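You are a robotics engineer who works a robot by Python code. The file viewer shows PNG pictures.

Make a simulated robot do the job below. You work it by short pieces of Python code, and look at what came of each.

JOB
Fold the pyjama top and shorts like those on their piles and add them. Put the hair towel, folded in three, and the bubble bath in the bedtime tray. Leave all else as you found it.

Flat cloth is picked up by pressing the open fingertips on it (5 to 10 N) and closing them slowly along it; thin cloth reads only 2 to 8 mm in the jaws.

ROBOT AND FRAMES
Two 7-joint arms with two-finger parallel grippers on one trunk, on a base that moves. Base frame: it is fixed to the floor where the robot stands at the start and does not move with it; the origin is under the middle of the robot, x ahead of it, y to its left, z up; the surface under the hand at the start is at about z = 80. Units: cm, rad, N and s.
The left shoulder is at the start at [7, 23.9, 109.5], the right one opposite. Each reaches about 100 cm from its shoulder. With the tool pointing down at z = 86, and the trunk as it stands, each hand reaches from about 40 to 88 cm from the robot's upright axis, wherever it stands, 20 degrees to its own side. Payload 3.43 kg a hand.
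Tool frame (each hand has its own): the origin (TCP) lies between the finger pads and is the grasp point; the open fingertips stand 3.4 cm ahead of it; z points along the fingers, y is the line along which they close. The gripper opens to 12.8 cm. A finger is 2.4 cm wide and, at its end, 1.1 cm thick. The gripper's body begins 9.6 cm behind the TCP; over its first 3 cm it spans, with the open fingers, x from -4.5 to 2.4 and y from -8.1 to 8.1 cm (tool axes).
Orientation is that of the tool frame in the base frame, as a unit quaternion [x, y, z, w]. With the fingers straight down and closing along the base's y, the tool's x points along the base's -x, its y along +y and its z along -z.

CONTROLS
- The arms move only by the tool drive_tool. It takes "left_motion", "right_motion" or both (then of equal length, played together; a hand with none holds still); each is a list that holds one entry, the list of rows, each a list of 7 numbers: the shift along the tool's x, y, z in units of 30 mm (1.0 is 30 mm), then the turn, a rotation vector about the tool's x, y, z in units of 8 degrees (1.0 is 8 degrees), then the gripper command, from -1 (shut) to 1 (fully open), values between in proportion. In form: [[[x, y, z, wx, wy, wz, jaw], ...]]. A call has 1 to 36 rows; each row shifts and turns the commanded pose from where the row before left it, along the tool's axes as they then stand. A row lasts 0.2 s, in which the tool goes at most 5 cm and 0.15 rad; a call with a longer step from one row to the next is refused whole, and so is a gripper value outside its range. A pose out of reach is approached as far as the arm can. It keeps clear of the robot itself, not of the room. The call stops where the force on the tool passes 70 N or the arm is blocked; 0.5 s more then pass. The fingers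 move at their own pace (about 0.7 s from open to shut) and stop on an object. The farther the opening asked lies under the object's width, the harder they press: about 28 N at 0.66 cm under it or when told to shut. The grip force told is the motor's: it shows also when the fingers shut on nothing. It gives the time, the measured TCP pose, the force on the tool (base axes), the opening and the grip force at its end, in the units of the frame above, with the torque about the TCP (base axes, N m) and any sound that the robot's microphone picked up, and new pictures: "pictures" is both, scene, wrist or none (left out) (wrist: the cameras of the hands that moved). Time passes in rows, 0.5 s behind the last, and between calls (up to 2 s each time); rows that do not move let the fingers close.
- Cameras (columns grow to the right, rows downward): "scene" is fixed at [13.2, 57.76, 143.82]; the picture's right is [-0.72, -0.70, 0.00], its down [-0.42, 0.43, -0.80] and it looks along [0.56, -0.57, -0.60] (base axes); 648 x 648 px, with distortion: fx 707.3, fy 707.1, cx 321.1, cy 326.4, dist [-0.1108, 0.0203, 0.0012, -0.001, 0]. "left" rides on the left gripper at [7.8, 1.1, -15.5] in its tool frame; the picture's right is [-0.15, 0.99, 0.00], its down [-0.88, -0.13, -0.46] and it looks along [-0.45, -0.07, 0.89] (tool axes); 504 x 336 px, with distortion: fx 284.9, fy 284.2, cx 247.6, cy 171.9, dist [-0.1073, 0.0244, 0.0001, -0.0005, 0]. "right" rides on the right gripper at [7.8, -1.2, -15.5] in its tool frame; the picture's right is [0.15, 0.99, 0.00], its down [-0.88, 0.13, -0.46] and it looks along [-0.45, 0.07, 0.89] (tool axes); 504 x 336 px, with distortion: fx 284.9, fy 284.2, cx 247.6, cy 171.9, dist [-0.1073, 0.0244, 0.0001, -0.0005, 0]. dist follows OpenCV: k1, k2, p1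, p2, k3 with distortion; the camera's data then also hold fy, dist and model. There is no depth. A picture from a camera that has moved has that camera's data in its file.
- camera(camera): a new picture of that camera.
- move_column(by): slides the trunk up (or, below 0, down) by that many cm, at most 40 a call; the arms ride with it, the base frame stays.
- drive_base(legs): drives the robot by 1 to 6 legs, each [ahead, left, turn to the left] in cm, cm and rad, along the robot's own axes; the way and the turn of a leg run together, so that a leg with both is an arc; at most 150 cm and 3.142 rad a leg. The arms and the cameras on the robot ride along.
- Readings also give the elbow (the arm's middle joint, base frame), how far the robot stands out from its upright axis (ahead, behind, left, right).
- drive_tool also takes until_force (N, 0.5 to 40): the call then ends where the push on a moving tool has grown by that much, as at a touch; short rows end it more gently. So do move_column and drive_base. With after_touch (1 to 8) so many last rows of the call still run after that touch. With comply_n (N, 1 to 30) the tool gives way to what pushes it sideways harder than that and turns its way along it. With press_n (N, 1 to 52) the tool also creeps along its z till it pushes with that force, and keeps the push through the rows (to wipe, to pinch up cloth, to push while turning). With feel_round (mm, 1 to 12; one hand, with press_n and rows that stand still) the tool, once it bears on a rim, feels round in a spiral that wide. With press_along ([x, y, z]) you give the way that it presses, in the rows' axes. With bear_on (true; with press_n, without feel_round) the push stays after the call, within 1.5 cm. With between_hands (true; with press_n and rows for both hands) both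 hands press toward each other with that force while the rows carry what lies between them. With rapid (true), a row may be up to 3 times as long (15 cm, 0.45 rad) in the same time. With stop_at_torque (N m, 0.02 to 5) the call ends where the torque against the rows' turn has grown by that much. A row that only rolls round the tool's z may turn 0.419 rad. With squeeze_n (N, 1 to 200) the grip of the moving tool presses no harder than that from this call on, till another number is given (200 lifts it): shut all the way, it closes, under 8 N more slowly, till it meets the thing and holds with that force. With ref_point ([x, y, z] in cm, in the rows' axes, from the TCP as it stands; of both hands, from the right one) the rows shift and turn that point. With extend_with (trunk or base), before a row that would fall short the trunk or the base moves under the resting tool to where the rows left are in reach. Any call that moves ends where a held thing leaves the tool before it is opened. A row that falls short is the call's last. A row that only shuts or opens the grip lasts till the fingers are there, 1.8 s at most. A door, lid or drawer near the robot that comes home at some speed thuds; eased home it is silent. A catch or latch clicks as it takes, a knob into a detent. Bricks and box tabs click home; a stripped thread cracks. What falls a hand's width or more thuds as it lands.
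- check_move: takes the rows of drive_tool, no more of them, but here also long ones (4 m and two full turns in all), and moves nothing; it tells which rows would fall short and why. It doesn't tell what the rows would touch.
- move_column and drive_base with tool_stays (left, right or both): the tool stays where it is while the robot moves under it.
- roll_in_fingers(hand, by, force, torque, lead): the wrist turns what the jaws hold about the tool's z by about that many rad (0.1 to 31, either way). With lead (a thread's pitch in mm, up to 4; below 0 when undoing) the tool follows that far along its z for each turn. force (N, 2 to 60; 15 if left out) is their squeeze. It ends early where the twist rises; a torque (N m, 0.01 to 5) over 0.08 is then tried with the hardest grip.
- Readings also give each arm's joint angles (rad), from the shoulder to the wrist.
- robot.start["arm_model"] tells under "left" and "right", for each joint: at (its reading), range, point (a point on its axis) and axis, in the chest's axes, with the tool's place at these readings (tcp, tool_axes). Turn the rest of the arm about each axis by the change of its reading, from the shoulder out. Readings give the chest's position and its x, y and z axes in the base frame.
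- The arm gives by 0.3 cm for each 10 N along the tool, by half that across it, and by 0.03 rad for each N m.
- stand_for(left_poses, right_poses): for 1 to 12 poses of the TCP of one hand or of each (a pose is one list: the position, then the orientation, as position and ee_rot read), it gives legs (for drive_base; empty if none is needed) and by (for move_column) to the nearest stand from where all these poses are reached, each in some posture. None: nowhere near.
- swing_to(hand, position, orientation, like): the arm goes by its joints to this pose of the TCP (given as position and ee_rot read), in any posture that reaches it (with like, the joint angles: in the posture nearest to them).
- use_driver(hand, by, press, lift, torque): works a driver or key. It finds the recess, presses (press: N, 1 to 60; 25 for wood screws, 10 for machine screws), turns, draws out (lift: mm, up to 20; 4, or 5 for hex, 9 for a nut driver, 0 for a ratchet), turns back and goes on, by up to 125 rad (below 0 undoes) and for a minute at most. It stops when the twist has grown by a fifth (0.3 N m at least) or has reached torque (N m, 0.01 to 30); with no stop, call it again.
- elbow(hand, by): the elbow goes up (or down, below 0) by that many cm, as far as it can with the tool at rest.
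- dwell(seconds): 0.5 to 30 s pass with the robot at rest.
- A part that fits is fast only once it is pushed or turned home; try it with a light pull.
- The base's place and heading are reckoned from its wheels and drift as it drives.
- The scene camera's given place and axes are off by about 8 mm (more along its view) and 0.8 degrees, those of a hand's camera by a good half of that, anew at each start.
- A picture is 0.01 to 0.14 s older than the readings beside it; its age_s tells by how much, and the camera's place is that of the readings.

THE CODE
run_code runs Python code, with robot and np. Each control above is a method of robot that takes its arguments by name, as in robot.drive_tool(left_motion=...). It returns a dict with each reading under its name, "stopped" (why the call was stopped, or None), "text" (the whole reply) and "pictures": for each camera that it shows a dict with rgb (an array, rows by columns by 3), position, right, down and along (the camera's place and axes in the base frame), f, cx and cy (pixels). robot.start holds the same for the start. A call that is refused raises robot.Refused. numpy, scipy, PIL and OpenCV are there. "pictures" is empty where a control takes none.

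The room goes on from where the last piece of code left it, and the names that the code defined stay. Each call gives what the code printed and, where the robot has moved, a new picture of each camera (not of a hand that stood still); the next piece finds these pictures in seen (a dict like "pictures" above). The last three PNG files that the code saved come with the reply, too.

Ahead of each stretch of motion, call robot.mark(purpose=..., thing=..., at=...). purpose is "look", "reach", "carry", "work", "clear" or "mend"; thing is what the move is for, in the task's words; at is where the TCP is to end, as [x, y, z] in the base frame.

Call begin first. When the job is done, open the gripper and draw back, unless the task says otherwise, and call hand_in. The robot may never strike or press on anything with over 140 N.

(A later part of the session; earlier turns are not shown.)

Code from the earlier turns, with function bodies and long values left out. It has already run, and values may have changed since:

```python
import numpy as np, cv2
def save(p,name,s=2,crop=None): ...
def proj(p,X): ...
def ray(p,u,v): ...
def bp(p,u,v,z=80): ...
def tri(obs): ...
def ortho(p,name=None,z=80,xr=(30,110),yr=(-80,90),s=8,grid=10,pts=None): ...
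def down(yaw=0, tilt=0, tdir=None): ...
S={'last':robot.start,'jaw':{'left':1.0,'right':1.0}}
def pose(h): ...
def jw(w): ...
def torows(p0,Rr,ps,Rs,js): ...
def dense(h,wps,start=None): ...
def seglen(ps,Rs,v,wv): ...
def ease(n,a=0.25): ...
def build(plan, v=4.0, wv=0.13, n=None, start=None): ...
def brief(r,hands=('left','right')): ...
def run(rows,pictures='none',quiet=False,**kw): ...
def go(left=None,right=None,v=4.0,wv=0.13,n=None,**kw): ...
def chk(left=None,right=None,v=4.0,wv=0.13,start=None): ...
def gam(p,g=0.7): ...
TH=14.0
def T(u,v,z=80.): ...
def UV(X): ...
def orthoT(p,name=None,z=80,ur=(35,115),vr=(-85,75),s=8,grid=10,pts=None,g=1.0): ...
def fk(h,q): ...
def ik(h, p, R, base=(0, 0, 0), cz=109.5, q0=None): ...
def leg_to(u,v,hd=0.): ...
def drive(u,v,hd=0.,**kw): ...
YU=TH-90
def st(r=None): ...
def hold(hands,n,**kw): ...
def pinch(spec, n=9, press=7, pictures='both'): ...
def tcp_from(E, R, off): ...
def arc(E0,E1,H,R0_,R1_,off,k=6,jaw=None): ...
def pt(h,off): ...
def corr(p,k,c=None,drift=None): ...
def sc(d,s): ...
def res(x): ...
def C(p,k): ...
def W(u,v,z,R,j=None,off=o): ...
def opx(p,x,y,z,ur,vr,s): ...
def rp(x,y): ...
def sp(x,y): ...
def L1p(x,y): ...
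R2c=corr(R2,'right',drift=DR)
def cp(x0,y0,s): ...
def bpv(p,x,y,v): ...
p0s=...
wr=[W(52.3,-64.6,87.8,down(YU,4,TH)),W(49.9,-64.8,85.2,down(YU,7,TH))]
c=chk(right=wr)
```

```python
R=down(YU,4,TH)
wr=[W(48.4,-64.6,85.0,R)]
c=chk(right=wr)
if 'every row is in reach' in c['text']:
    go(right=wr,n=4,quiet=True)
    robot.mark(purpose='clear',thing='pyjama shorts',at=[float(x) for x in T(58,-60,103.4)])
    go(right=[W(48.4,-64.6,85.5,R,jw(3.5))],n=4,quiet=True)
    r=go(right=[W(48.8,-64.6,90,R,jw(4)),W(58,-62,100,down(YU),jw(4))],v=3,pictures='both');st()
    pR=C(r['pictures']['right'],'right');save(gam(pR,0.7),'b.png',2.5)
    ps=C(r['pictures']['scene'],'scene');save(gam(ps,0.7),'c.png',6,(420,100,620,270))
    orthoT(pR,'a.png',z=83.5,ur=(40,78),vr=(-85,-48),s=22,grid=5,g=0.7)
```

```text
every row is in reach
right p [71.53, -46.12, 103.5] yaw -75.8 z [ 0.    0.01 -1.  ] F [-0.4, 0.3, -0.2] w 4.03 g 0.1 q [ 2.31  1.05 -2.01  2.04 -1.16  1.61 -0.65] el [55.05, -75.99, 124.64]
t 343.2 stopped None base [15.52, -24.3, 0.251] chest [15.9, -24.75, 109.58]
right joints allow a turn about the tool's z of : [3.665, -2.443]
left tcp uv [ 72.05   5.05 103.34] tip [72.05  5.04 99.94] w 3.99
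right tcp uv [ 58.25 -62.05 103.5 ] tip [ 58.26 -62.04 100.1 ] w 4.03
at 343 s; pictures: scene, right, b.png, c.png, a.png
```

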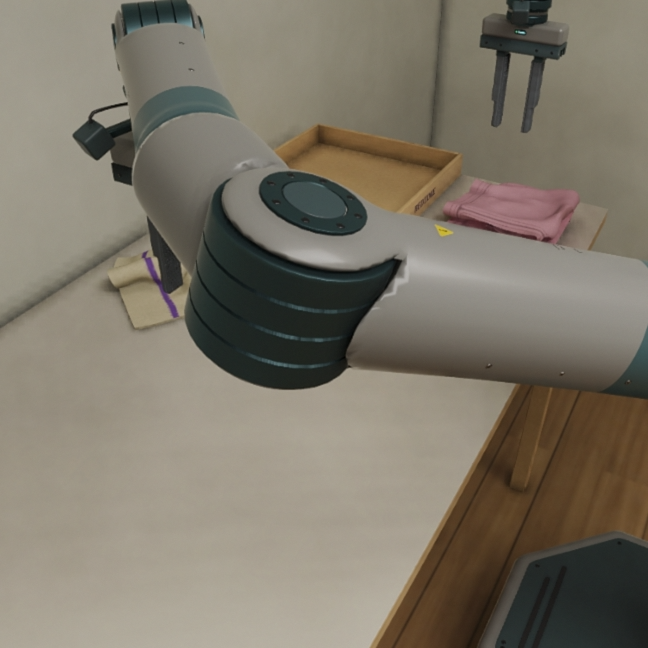

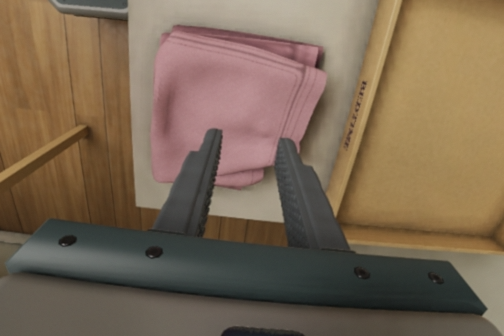

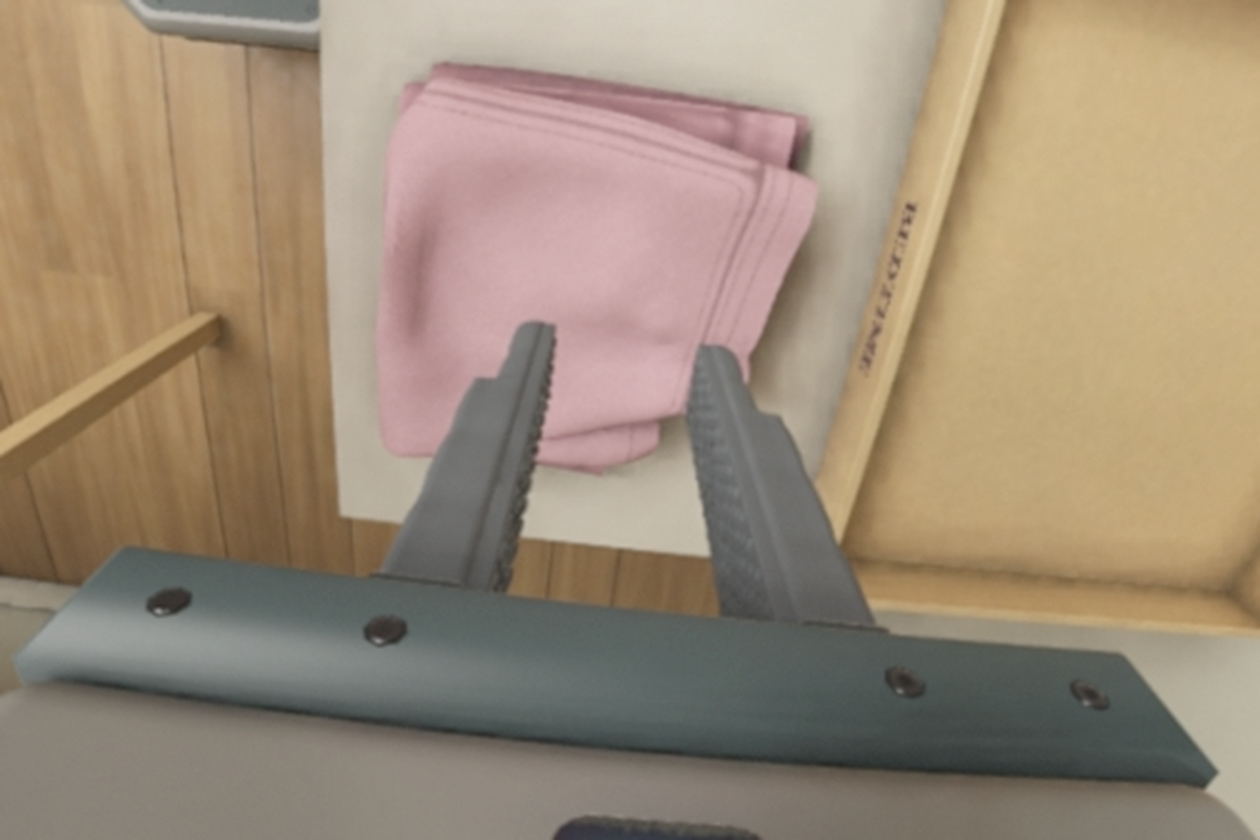

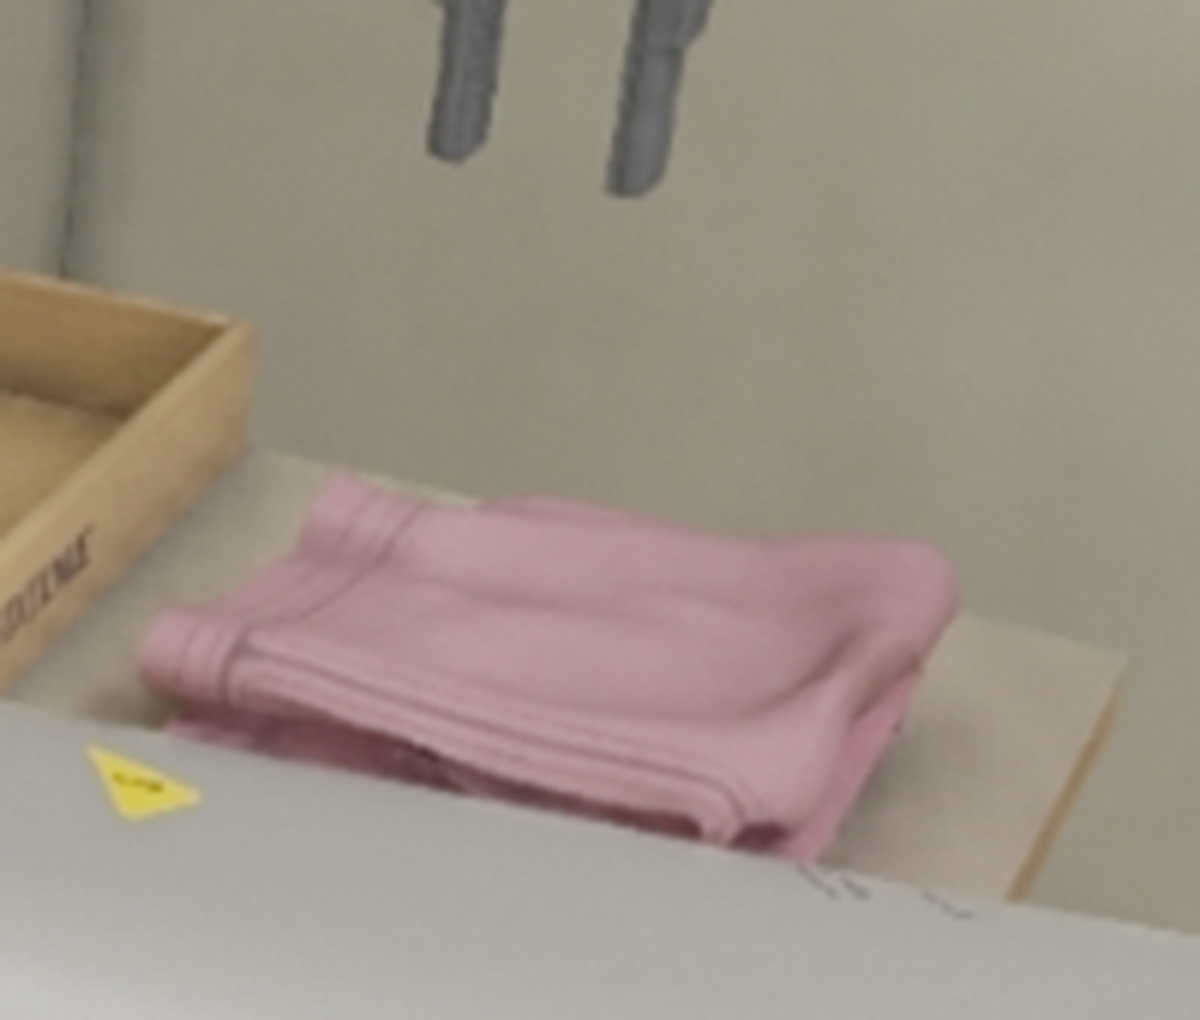

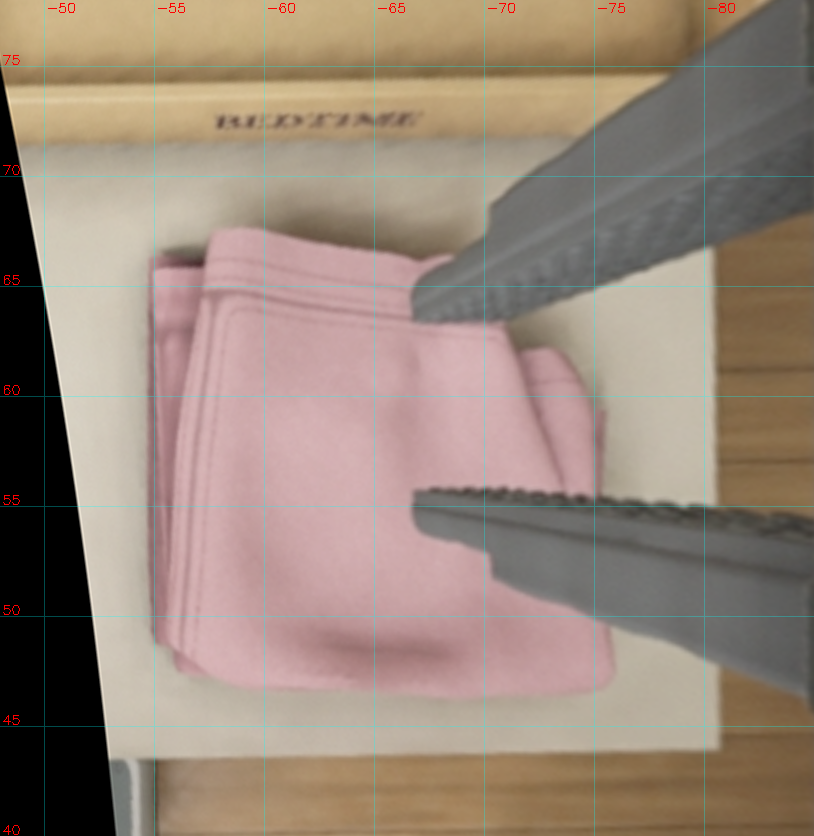

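```python
save(gam(p0s,0.8),'a.png',6.5,(95,220,285,340))
orthoT(p0s,'b.png',z=81,ur=(78,114),vr=(-45,2),s=22,grid=5,g=0.8)
pL=C(robot.camera(camera='left')['pictures']['left'],'left')
save(gam(pL,0.9),'c.png',7,(335,125,504,255))
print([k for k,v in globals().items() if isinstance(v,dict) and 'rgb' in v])
for k,v in list(globals().items()):
    if isinstance(v,dict) and 'rgb' in v: print(k,UV(v['position']),np.round(v['along'],2))
```

```text
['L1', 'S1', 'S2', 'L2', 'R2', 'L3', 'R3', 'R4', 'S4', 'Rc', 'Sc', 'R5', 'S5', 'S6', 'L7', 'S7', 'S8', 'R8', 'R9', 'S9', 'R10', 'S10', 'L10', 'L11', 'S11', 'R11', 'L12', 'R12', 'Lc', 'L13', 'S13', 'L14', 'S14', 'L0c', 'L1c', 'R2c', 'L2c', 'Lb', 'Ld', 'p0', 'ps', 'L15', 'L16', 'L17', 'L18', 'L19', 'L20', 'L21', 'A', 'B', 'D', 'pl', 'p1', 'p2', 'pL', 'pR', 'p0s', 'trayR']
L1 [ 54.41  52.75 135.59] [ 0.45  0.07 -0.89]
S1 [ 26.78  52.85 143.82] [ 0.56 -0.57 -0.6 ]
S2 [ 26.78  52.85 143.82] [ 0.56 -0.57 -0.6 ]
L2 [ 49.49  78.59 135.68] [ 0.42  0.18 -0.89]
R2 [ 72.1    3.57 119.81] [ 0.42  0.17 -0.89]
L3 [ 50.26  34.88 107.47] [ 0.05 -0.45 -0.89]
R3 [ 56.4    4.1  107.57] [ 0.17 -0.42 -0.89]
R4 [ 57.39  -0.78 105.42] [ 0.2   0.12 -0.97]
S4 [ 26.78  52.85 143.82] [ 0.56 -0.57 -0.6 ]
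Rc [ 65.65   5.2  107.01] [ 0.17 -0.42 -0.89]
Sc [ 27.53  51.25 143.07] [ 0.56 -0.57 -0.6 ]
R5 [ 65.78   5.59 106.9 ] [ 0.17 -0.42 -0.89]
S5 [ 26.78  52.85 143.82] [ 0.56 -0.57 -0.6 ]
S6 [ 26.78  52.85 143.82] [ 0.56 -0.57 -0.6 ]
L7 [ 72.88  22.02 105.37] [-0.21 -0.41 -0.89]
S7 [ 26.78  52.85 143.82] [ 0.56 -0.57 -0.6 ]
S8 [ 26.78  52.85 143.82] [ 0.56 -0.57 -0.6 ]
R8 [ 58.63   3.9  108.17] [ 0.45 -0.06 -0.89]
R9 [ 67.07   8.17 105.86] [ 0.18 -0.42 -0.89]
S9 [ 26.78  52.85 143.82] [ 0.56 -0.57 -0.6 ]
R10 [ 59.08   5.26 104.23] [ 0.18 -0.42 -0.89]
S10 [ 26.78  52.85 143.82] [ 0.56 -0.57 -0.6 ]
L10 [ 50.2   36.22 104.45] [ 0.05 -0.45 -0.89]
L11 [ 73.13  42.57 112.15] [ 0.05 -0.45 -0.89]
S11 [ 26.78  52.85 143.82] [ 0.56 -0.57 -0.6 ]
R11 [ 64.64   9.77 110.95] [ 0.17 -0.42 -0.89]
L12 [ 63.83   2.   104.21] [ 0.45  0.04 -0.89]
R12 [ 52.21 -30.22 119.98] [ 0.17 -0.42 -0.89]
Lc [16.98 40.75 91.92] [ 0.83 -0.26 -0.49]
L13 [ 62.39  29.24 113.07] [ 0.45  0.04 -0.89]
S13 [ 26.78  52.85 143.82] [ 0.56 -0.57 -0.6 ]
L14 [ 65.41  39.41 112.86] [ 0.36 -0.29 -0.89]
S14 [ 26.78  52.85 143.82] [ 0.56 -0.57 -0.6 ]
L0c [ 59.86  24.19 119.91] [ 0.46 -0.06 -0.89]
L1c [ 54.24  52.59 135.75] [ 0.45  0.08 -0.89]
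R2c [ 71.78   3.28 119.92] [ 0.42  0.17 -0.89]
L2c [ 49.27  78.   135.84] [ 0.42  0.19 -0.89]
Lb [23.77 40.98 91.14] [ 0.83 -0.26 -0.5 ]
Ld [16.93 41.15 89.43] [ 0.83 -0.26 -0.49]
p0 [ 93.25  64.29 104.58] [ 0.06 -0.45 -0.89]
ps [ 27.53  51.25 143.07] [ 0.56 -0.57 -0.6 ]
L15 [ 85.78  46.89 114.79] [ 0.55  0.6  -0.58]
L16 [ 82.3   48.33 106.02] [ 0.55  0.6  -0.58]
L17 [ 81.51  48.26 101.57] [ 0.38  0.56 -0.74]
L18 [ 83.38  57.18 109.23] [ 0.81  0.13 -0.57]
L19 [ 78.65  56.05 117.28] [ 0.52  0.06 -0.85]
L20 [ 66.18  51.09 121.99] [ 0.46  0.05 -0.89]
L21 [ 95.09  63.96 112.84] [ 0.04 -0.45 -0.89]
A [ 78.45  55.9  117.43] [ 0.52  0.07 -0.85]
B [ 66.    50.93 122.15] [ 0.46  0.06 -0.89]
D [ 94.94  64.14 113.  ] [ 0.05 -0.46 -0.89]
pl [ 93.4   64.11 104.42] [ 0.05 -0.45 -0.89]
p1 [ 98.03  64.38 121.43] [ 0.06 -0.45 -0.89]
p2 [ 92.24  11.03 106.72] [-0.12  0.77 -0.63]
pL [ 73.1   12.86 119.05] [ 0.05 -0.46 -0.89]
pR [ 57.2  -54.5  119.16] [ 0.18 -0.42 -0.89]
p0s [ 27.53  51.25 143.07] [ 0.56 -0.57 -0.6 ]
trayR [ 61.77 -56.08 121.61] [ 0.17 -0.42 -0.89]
at 343 s; pictures: a.png, b.png, c.png
```

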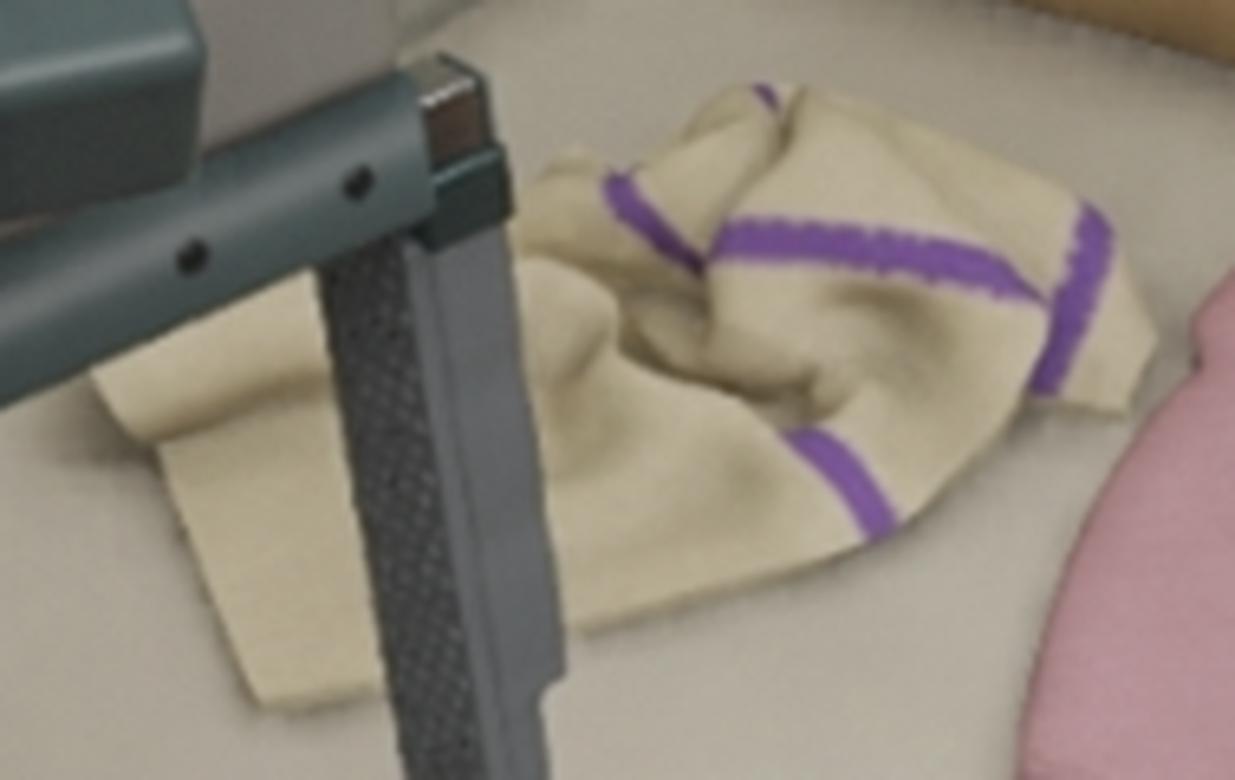

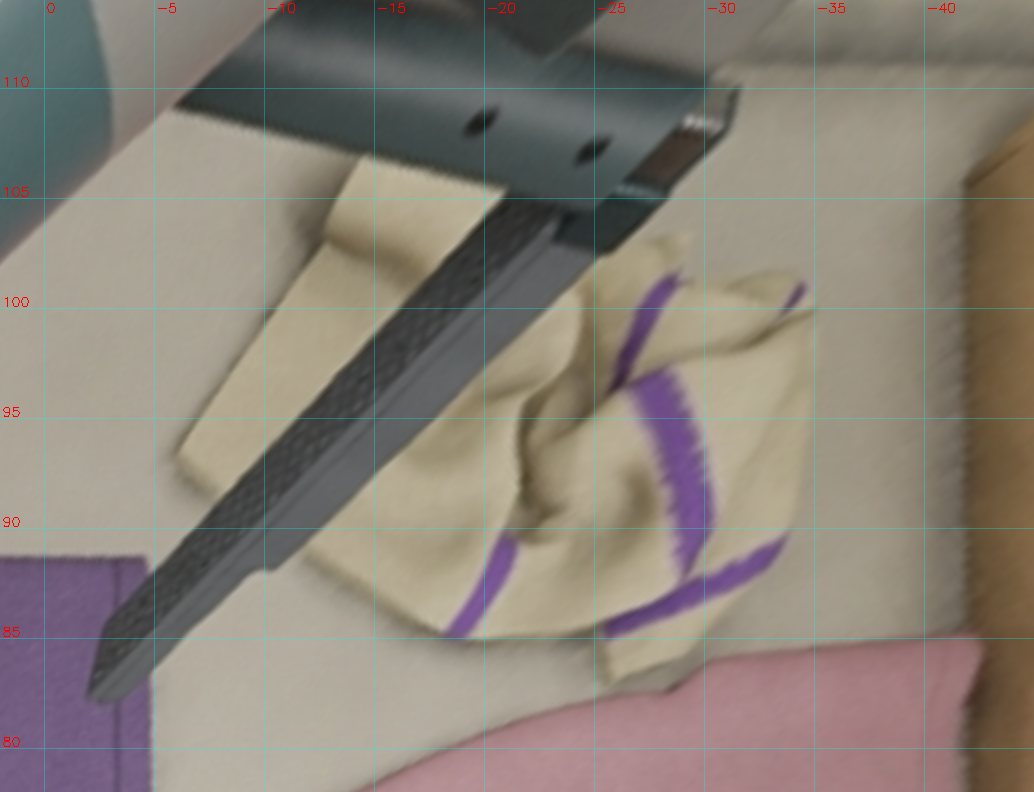

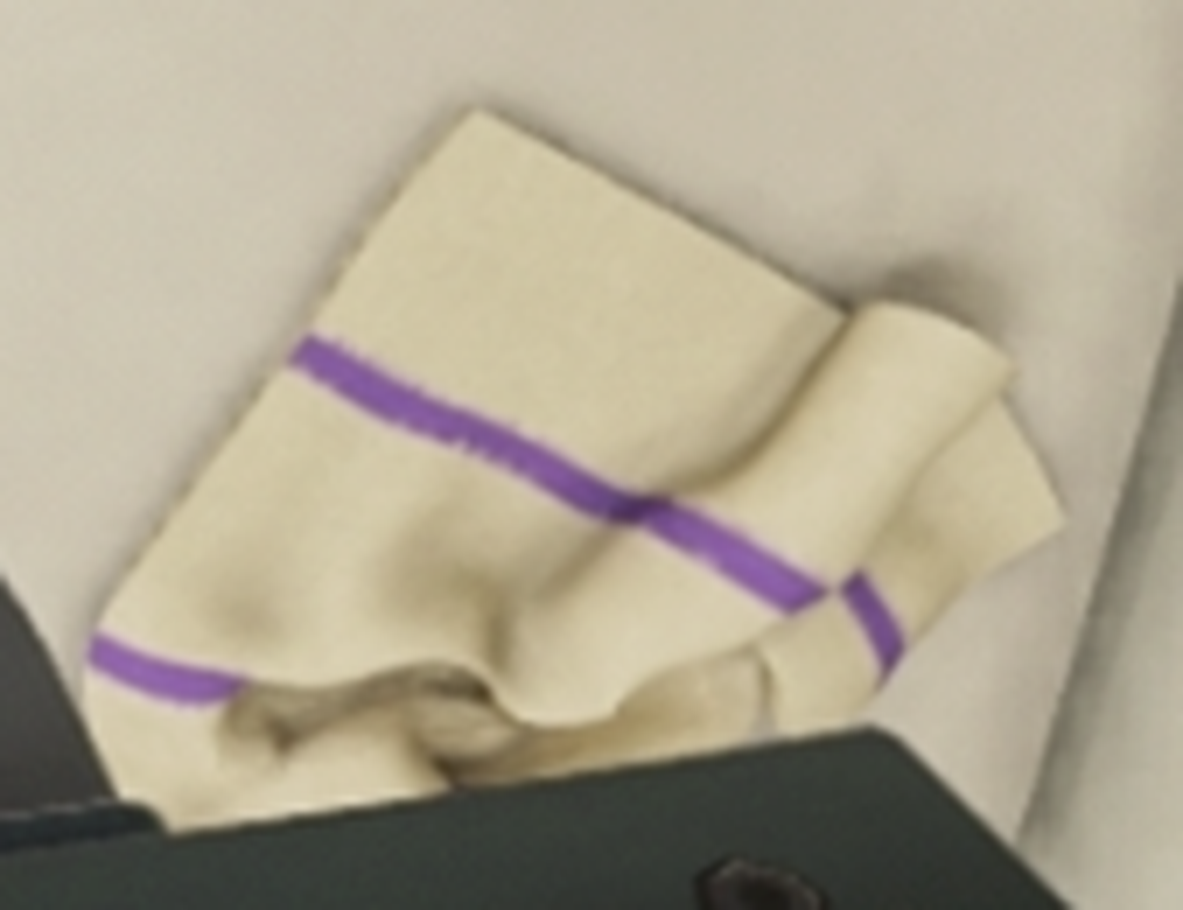

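```python
orthoT(pL,'a.png',z=80.6,ur=(82,116),vr=(-36,2),s=26,grid=5,g=0.9)
orthoT(R2c,'b.png',z=80.6,ur=(78,116),vr=(-42,2),s=24,grid=5,g=0.8)
print(S['last']['stands out'])
```

```text
[70.0, 29.9, 60.5, 67.9]
at 343 s; pictures: a.png, b.png
```

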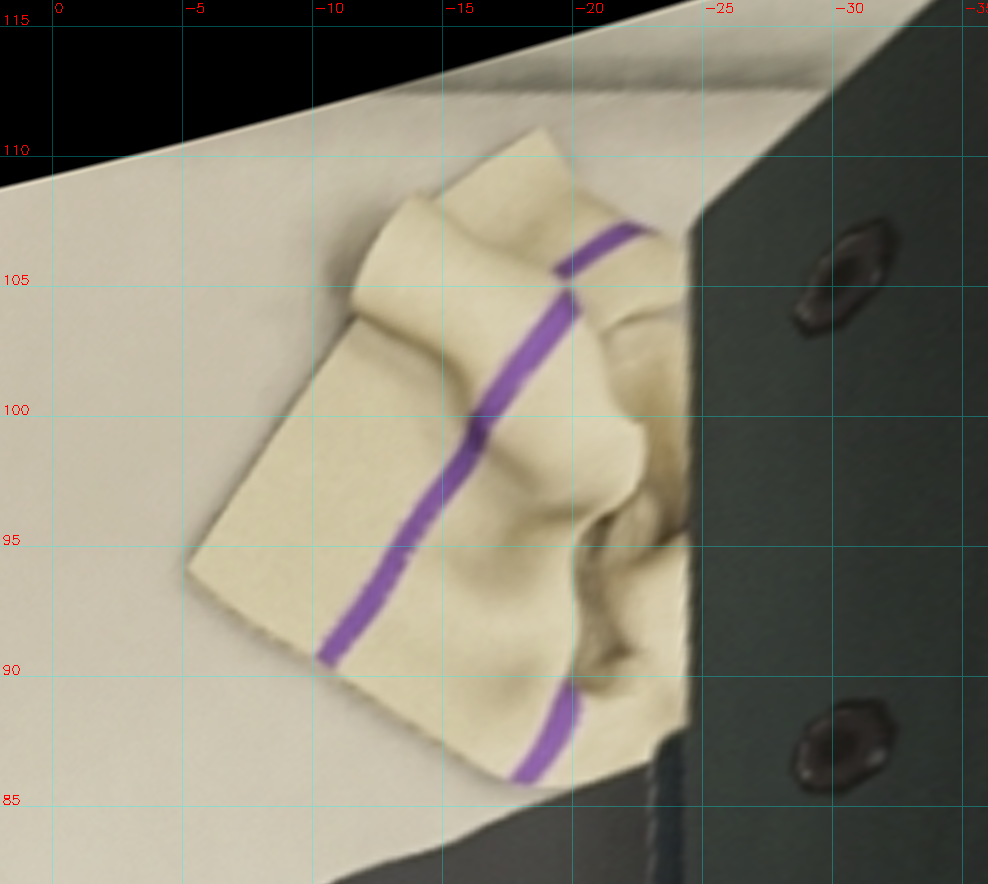

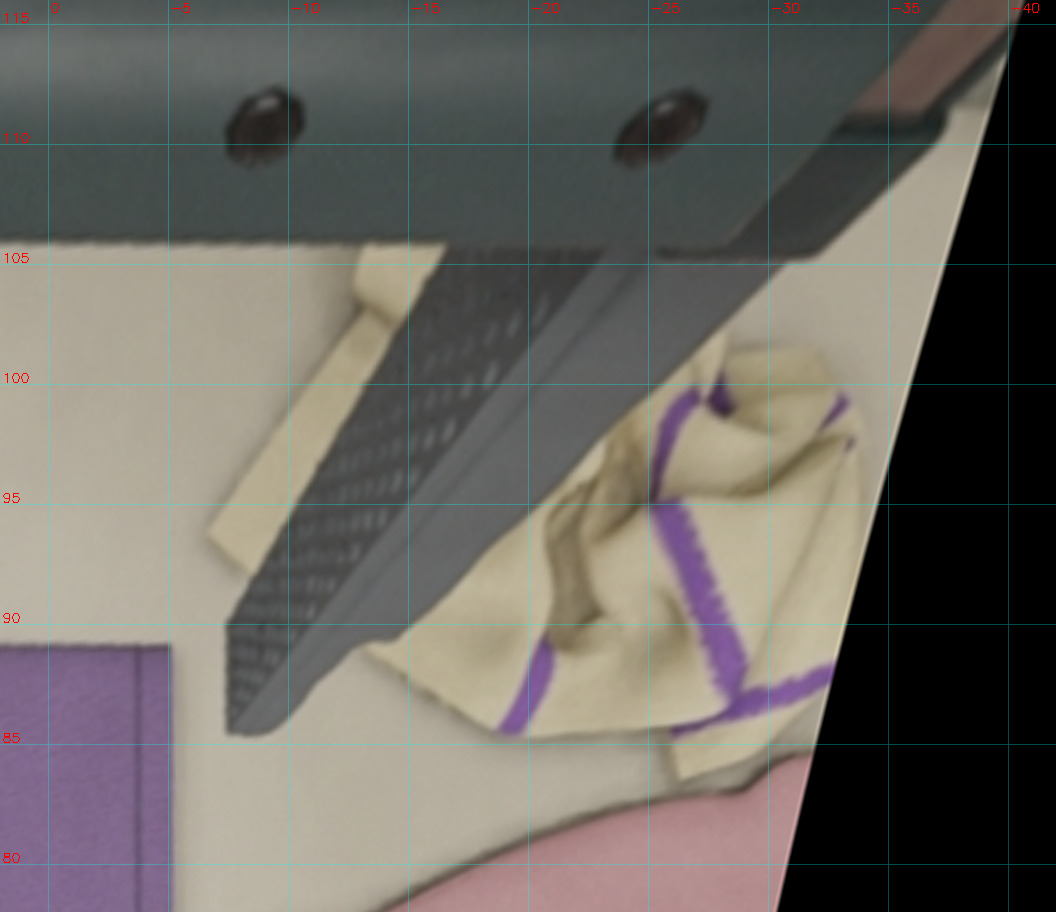

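```python
robot.mark(purpose='reach',thing='hair towel, free corner',at=[float(x) for x in T(93.8,-9.2,84)])
r=drive(21,-7);st()
RA=down(YU+56)
wl=[W(92,-10,94,RA,jw(3.5))]
c=chk(left=wl)
if 'every row is in reach' in c['text']:
    r=go(left=wl,v=4,pictures='both');st()
    pL=C(r['pictures']['left'],'left');ps=C(r['pictures']['scene'],'scene')
    save(gam(pL,0.9),'a.png',2.5)
    orthoT(pL,'b.png',z=80.5,ur=(78,116),vr=(-40,6),s=22,grid=5,g=0.9)
```

```text
left p [75.49, 44.95, 103.33] yaw -76.5 z [ 0. -0. -1.] F [0.5, -0.7, 0.3] w 3.99 g 0.1 q [ 1.99  0.8  -1.75  1.56  1.86 -1.7  -0.84] el [44.52, 58.22, 122.02]
right p [78.09, -23.47, 103.61] yaw -76.0 z [ 0.    0.01 -1.  ] F [0.0, 0.6, 0.0] w 4.03 g 0.1 q [ 2.31  1.05 -2.01  2.04 -1.16  1.61 -0.65] el [61.5, -53.5, 124.55]
t 345.7 stopped None base [22.04, -1.37, 0.247] chest [22.51, -1.94, 109.54]
base uv [21.05 -6.66  0.  ] 0.1520575397313344 [69.9, 29.9, 60.5, 67.9]
left tcp uv [ 84.12  25.35 103.33] tip [84.13 25.35 99.93] w 3.99
right tcp uv [ 70.09 -41.66 103.61] tip [ 70.1  -41.65 100.21] w 4.03
every row is in reach
left p [91.68, 12.57, 97.36] yaw -20.3 z [ 0. -0. -1.] F [-0.6, -0.2, 0.1] w 3.55 g 0.1 q [ 1.86  0.04 -1.8   1.03  1.92 -1.54  0.34] el [63.44, 31.8, 121.27]
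t 349.3 stopped None base [22.04, -1.37, 0.247] chest [22.55, -1.88, 109.46]
left joints allow a turn about the tool's z of : [3.316, -2.793]
left tcp uv [92.   -9.98 97.36] tip [92.   -9.99 93.96] w 3.55
right tcp uv [ 70.12 -41.72 103.58] tip [ 70.13 -41.7  100.18] w 4.03
at 349 s; pictures: scene, right, left, a.png, b.png
```

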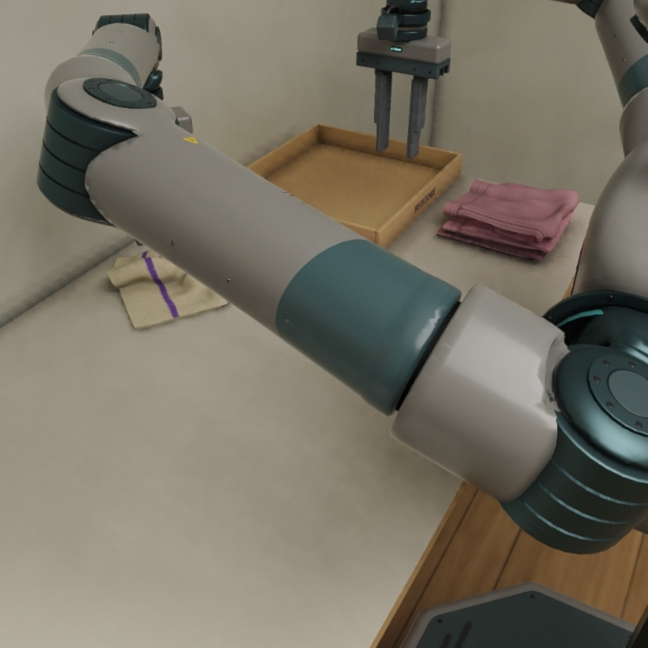

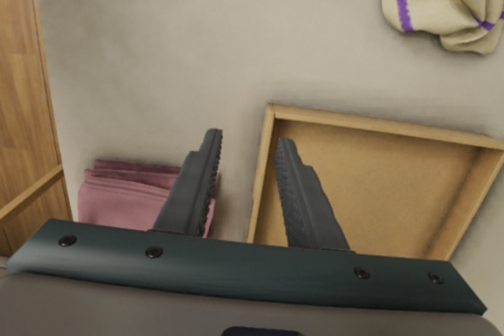

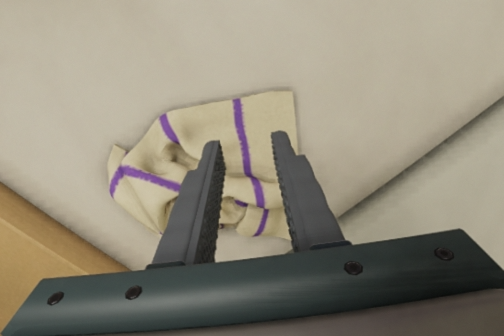

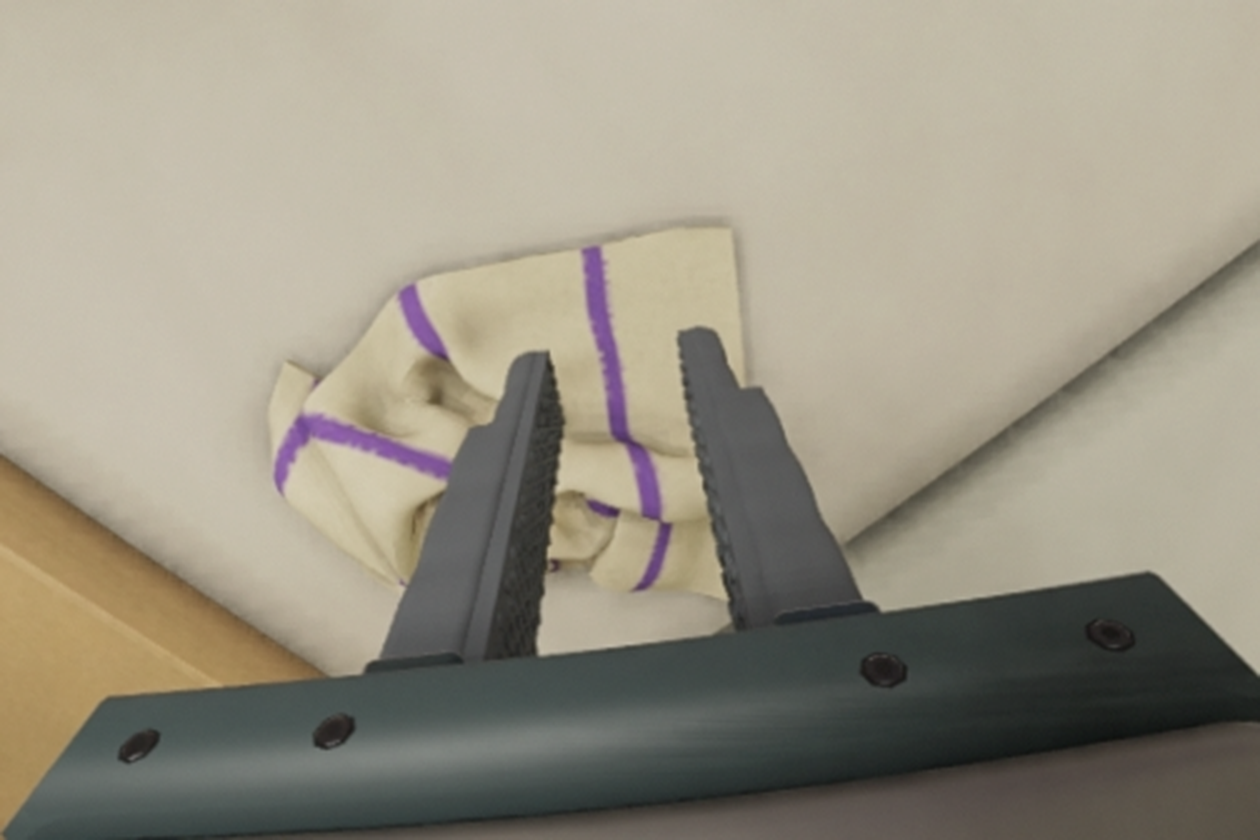

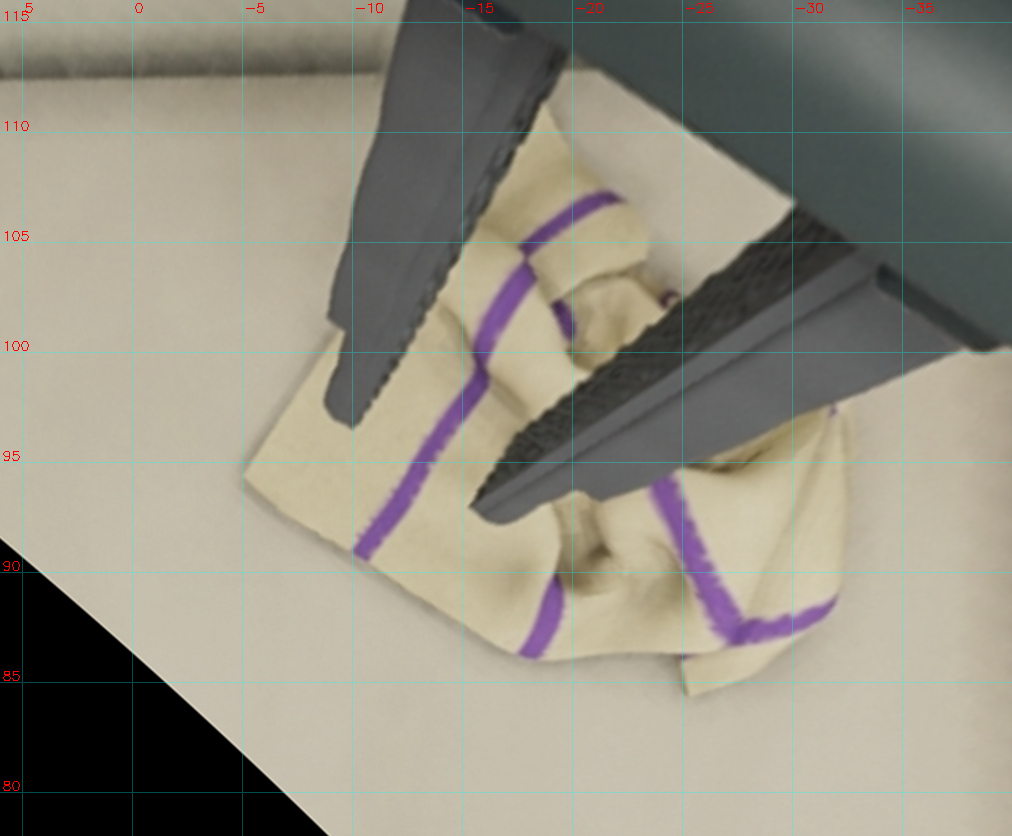

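```python
RA=down(YU+55)
r=go(left=[W(94.0,-9.0,85,RA),W(94.0,-9.0,80.8,RA)],v=3,quiet=True,pictures='wrist');st()
save(gam(r['pictures']['left'],0.9),'a.png',2)
robot.mark(purpose='work',thing='hair towel: pinch corner',at=[float(x) for x in T(93.1,-10.3,83.6)])
r=hold(['left'],6,press_n=6);st()
r=pinch({'left':-1},n=8,press=6,pictures='wrist')
save(gam(r['pictures']['left'],0.9),'b.png',2)
```

```text
left tcp uv [93.94 -8.73 84.22] tip [93.93 -8.72 80.82] w 3.55
right tcp uv [ 70.12 -41.72 103.57] tip [ 70.13 -41.7  100.17] w 4.03
left p [93.45, 14.26, 83.71] yaw -20.6 z [ 0. -0. -1.] F [1.3, 0.6, 5.9] w 3.55 g 0.1 q [ 1.69  0.04 -1.89  0.99  1.84 -1.37  0.3 ] el [64.68, 31.86, 113.46]
t 352.5 stopped None base [22.04, -1.37, 0.247] chest [22.5, -1.89, 109.47]
left_mean force : [0.42, 0.12, 3.17]
right_mean force : [-0.13, 0.05, 0.14]
left joints allow a turn about the tool's z of : [3.316, -2.793]
left tcp uv [94.12 -8.77 83.71] tip [94.14 -8.78 80.31] w 3.55
right tcp uv [ 70.1  -41.72 103.58] tip [ 70.11 -41.69 100.18] w 4.03
left p [92.75, 12.81, 83.85] yaw -20.7 z [ 0.  0. -1.] F [-0.1, 1.8, 6.2] w 0.41 g 27.9 q [ 1.69  0.02 -1.88  1.02  1.83 -1.37  0.34] el [64.68, 31.69, 113.91]
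t 354.7 stopped None base [22.04, -1.37, 0.247] chest [22.54, -1.88, 109.54]
left_mean force : [0.85, 1.56, 5.47]
right_mean force : [0.14, -0.03, -0.26]
left joints allow a turn about the tool's z of : [3.316, -2.793]
left tcp uv [ 93.09 -10.01  83.85] tip [ 93.11 -10.    80.45] w 0.41
right tcp uv [ 70.09 -41.72 103.6 ] tip [ 70.1  -41.69 100.2 ] w 4.03
at 355 s; pictures: scene, left, a.png, b.png
```

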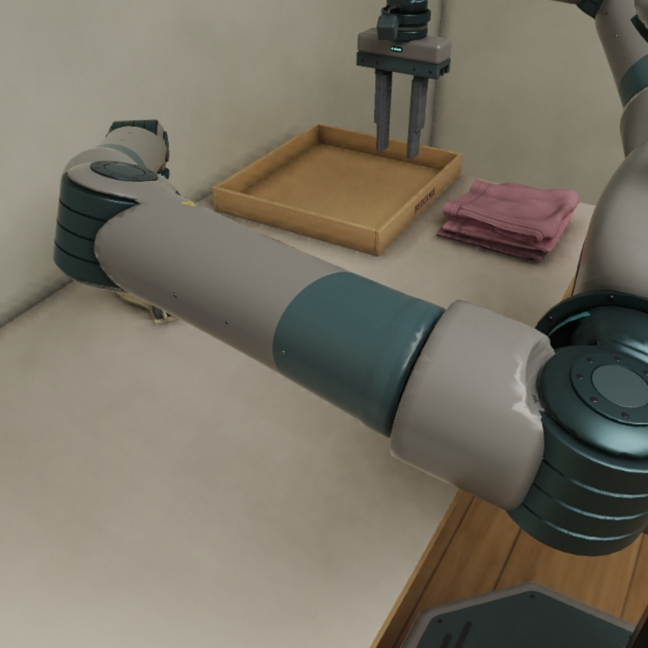

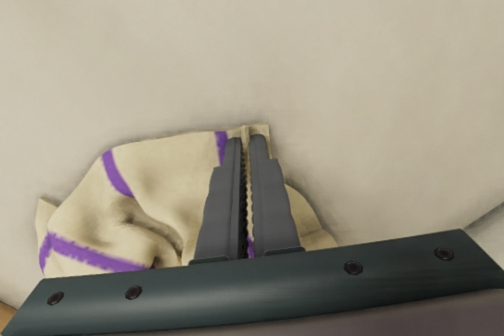

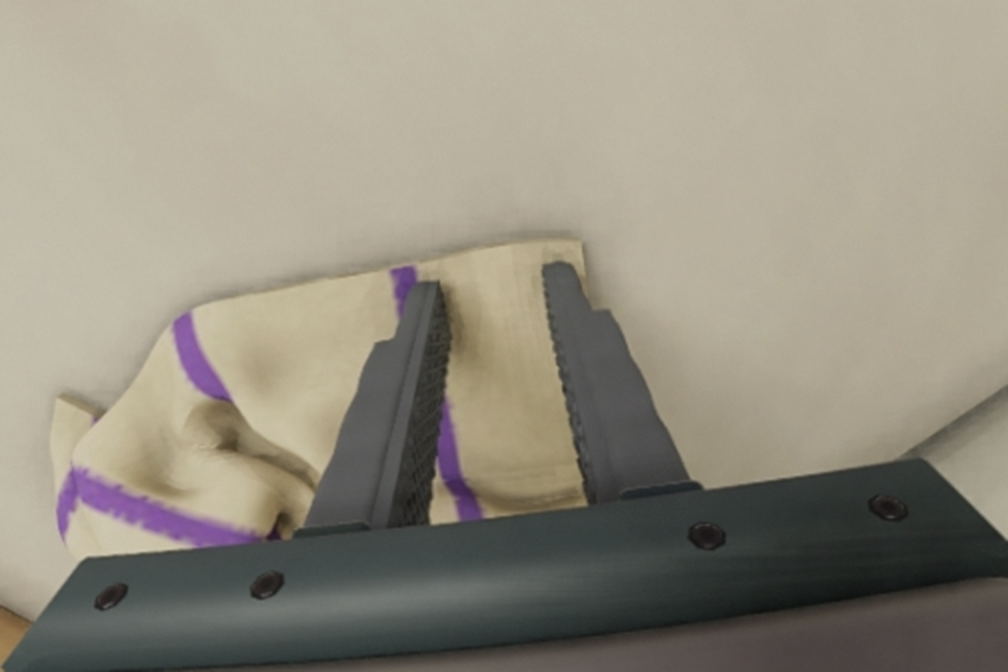

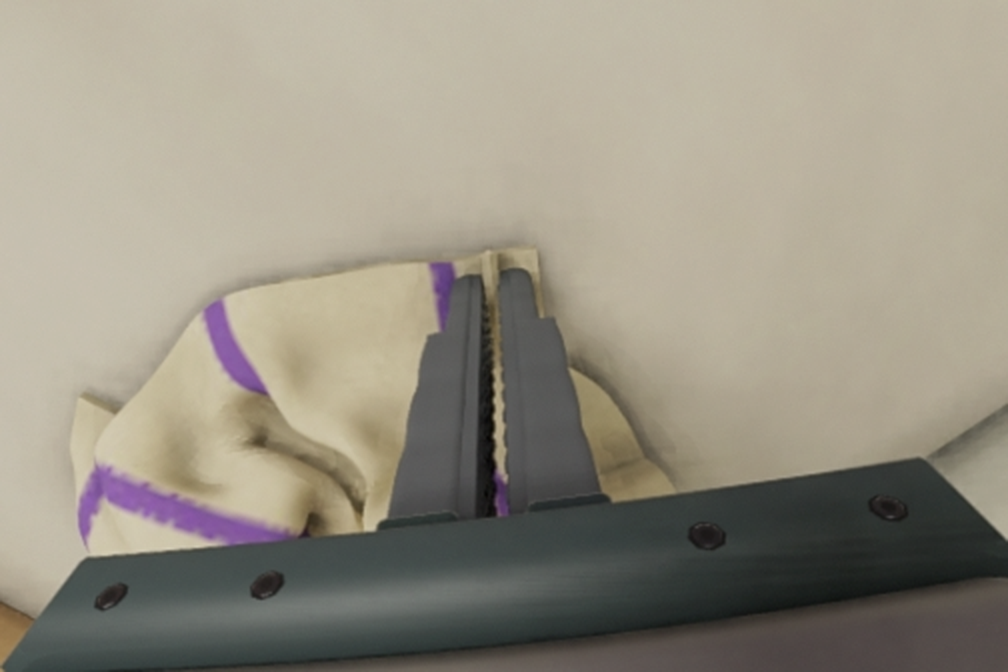

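```python
robot.mark(purpose='work',thing='hair towel: pull out to spread',at=[float(x) for x in T(70,9,86.5)])
wl=[W(90,-7.4,83,RA),W(80,0.8,83.2,down(YU+52)),W(70,9,83.2,down(YU+50))]
wr=[W(73,-38,100,down(YU+5),jw(3.5)),W(83,-25,98,down(YU+25),jw(3.5)),W(92,-11,96,down(YU+45),jw(3.5))]
c=chk(left=wl,right=wr)
if 'every row is in reach' in c['text']:
    r=go(left=wl,right=wr,v=3,pictures='both');st()
    pR=C(r['pictures']['right'],'right');pL=C(r['pictures']['left'],'left');ps=C(r['pictures']['scene'],'scene')
    save(gam(pR,0.8),'a.png',2.5)
    orthoT(pR,'b.png',z=80.5,ur=(66,112),vr=(-35,14),s=20,grid=5,g=0.8)
```

```text
every row is in reach
left p [65.72, 25.7, 86.47] yaw -26.1 z [-0.01 -0.01 -1.  ] F [0.2, 0.1, 0.5] w 0.41 g 27.8 q [ 1.9   0.65 -1.96  2.16  1.7  -1.27  0.73] el [50.36, 54.38, 119.81]
right p [92.01, 11.63, 99.49] yaw -31.1 z [ 0.  0. -1.] F [0.0, 0.7, 0.7] w 3.47 g 0.1 q [ 1.92  0.19 -1.83  1.16 -1.19  1.53 -1.44] el [75.22, -17.99, 123.12]
t 358.9 stopped None base [22.04, -1.37, 0.247] chest [22.66, -1.69, 109.41]
left joints allow a turn about the tool's z of : [3.665, -2.269]
right joints allow a turn about the tool's z of : [4.712, -1.571]
left tcp uv [69.99  9.04 86.47] tip [69.95  9.02 83.07] w 0.41
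right tcp uv [ 92.09 -10.97  99.49] tip [ 92.11 -10.97  96.09] w 3.47
at 359 s; pictures: scene, right, left, a.png, b.png
```

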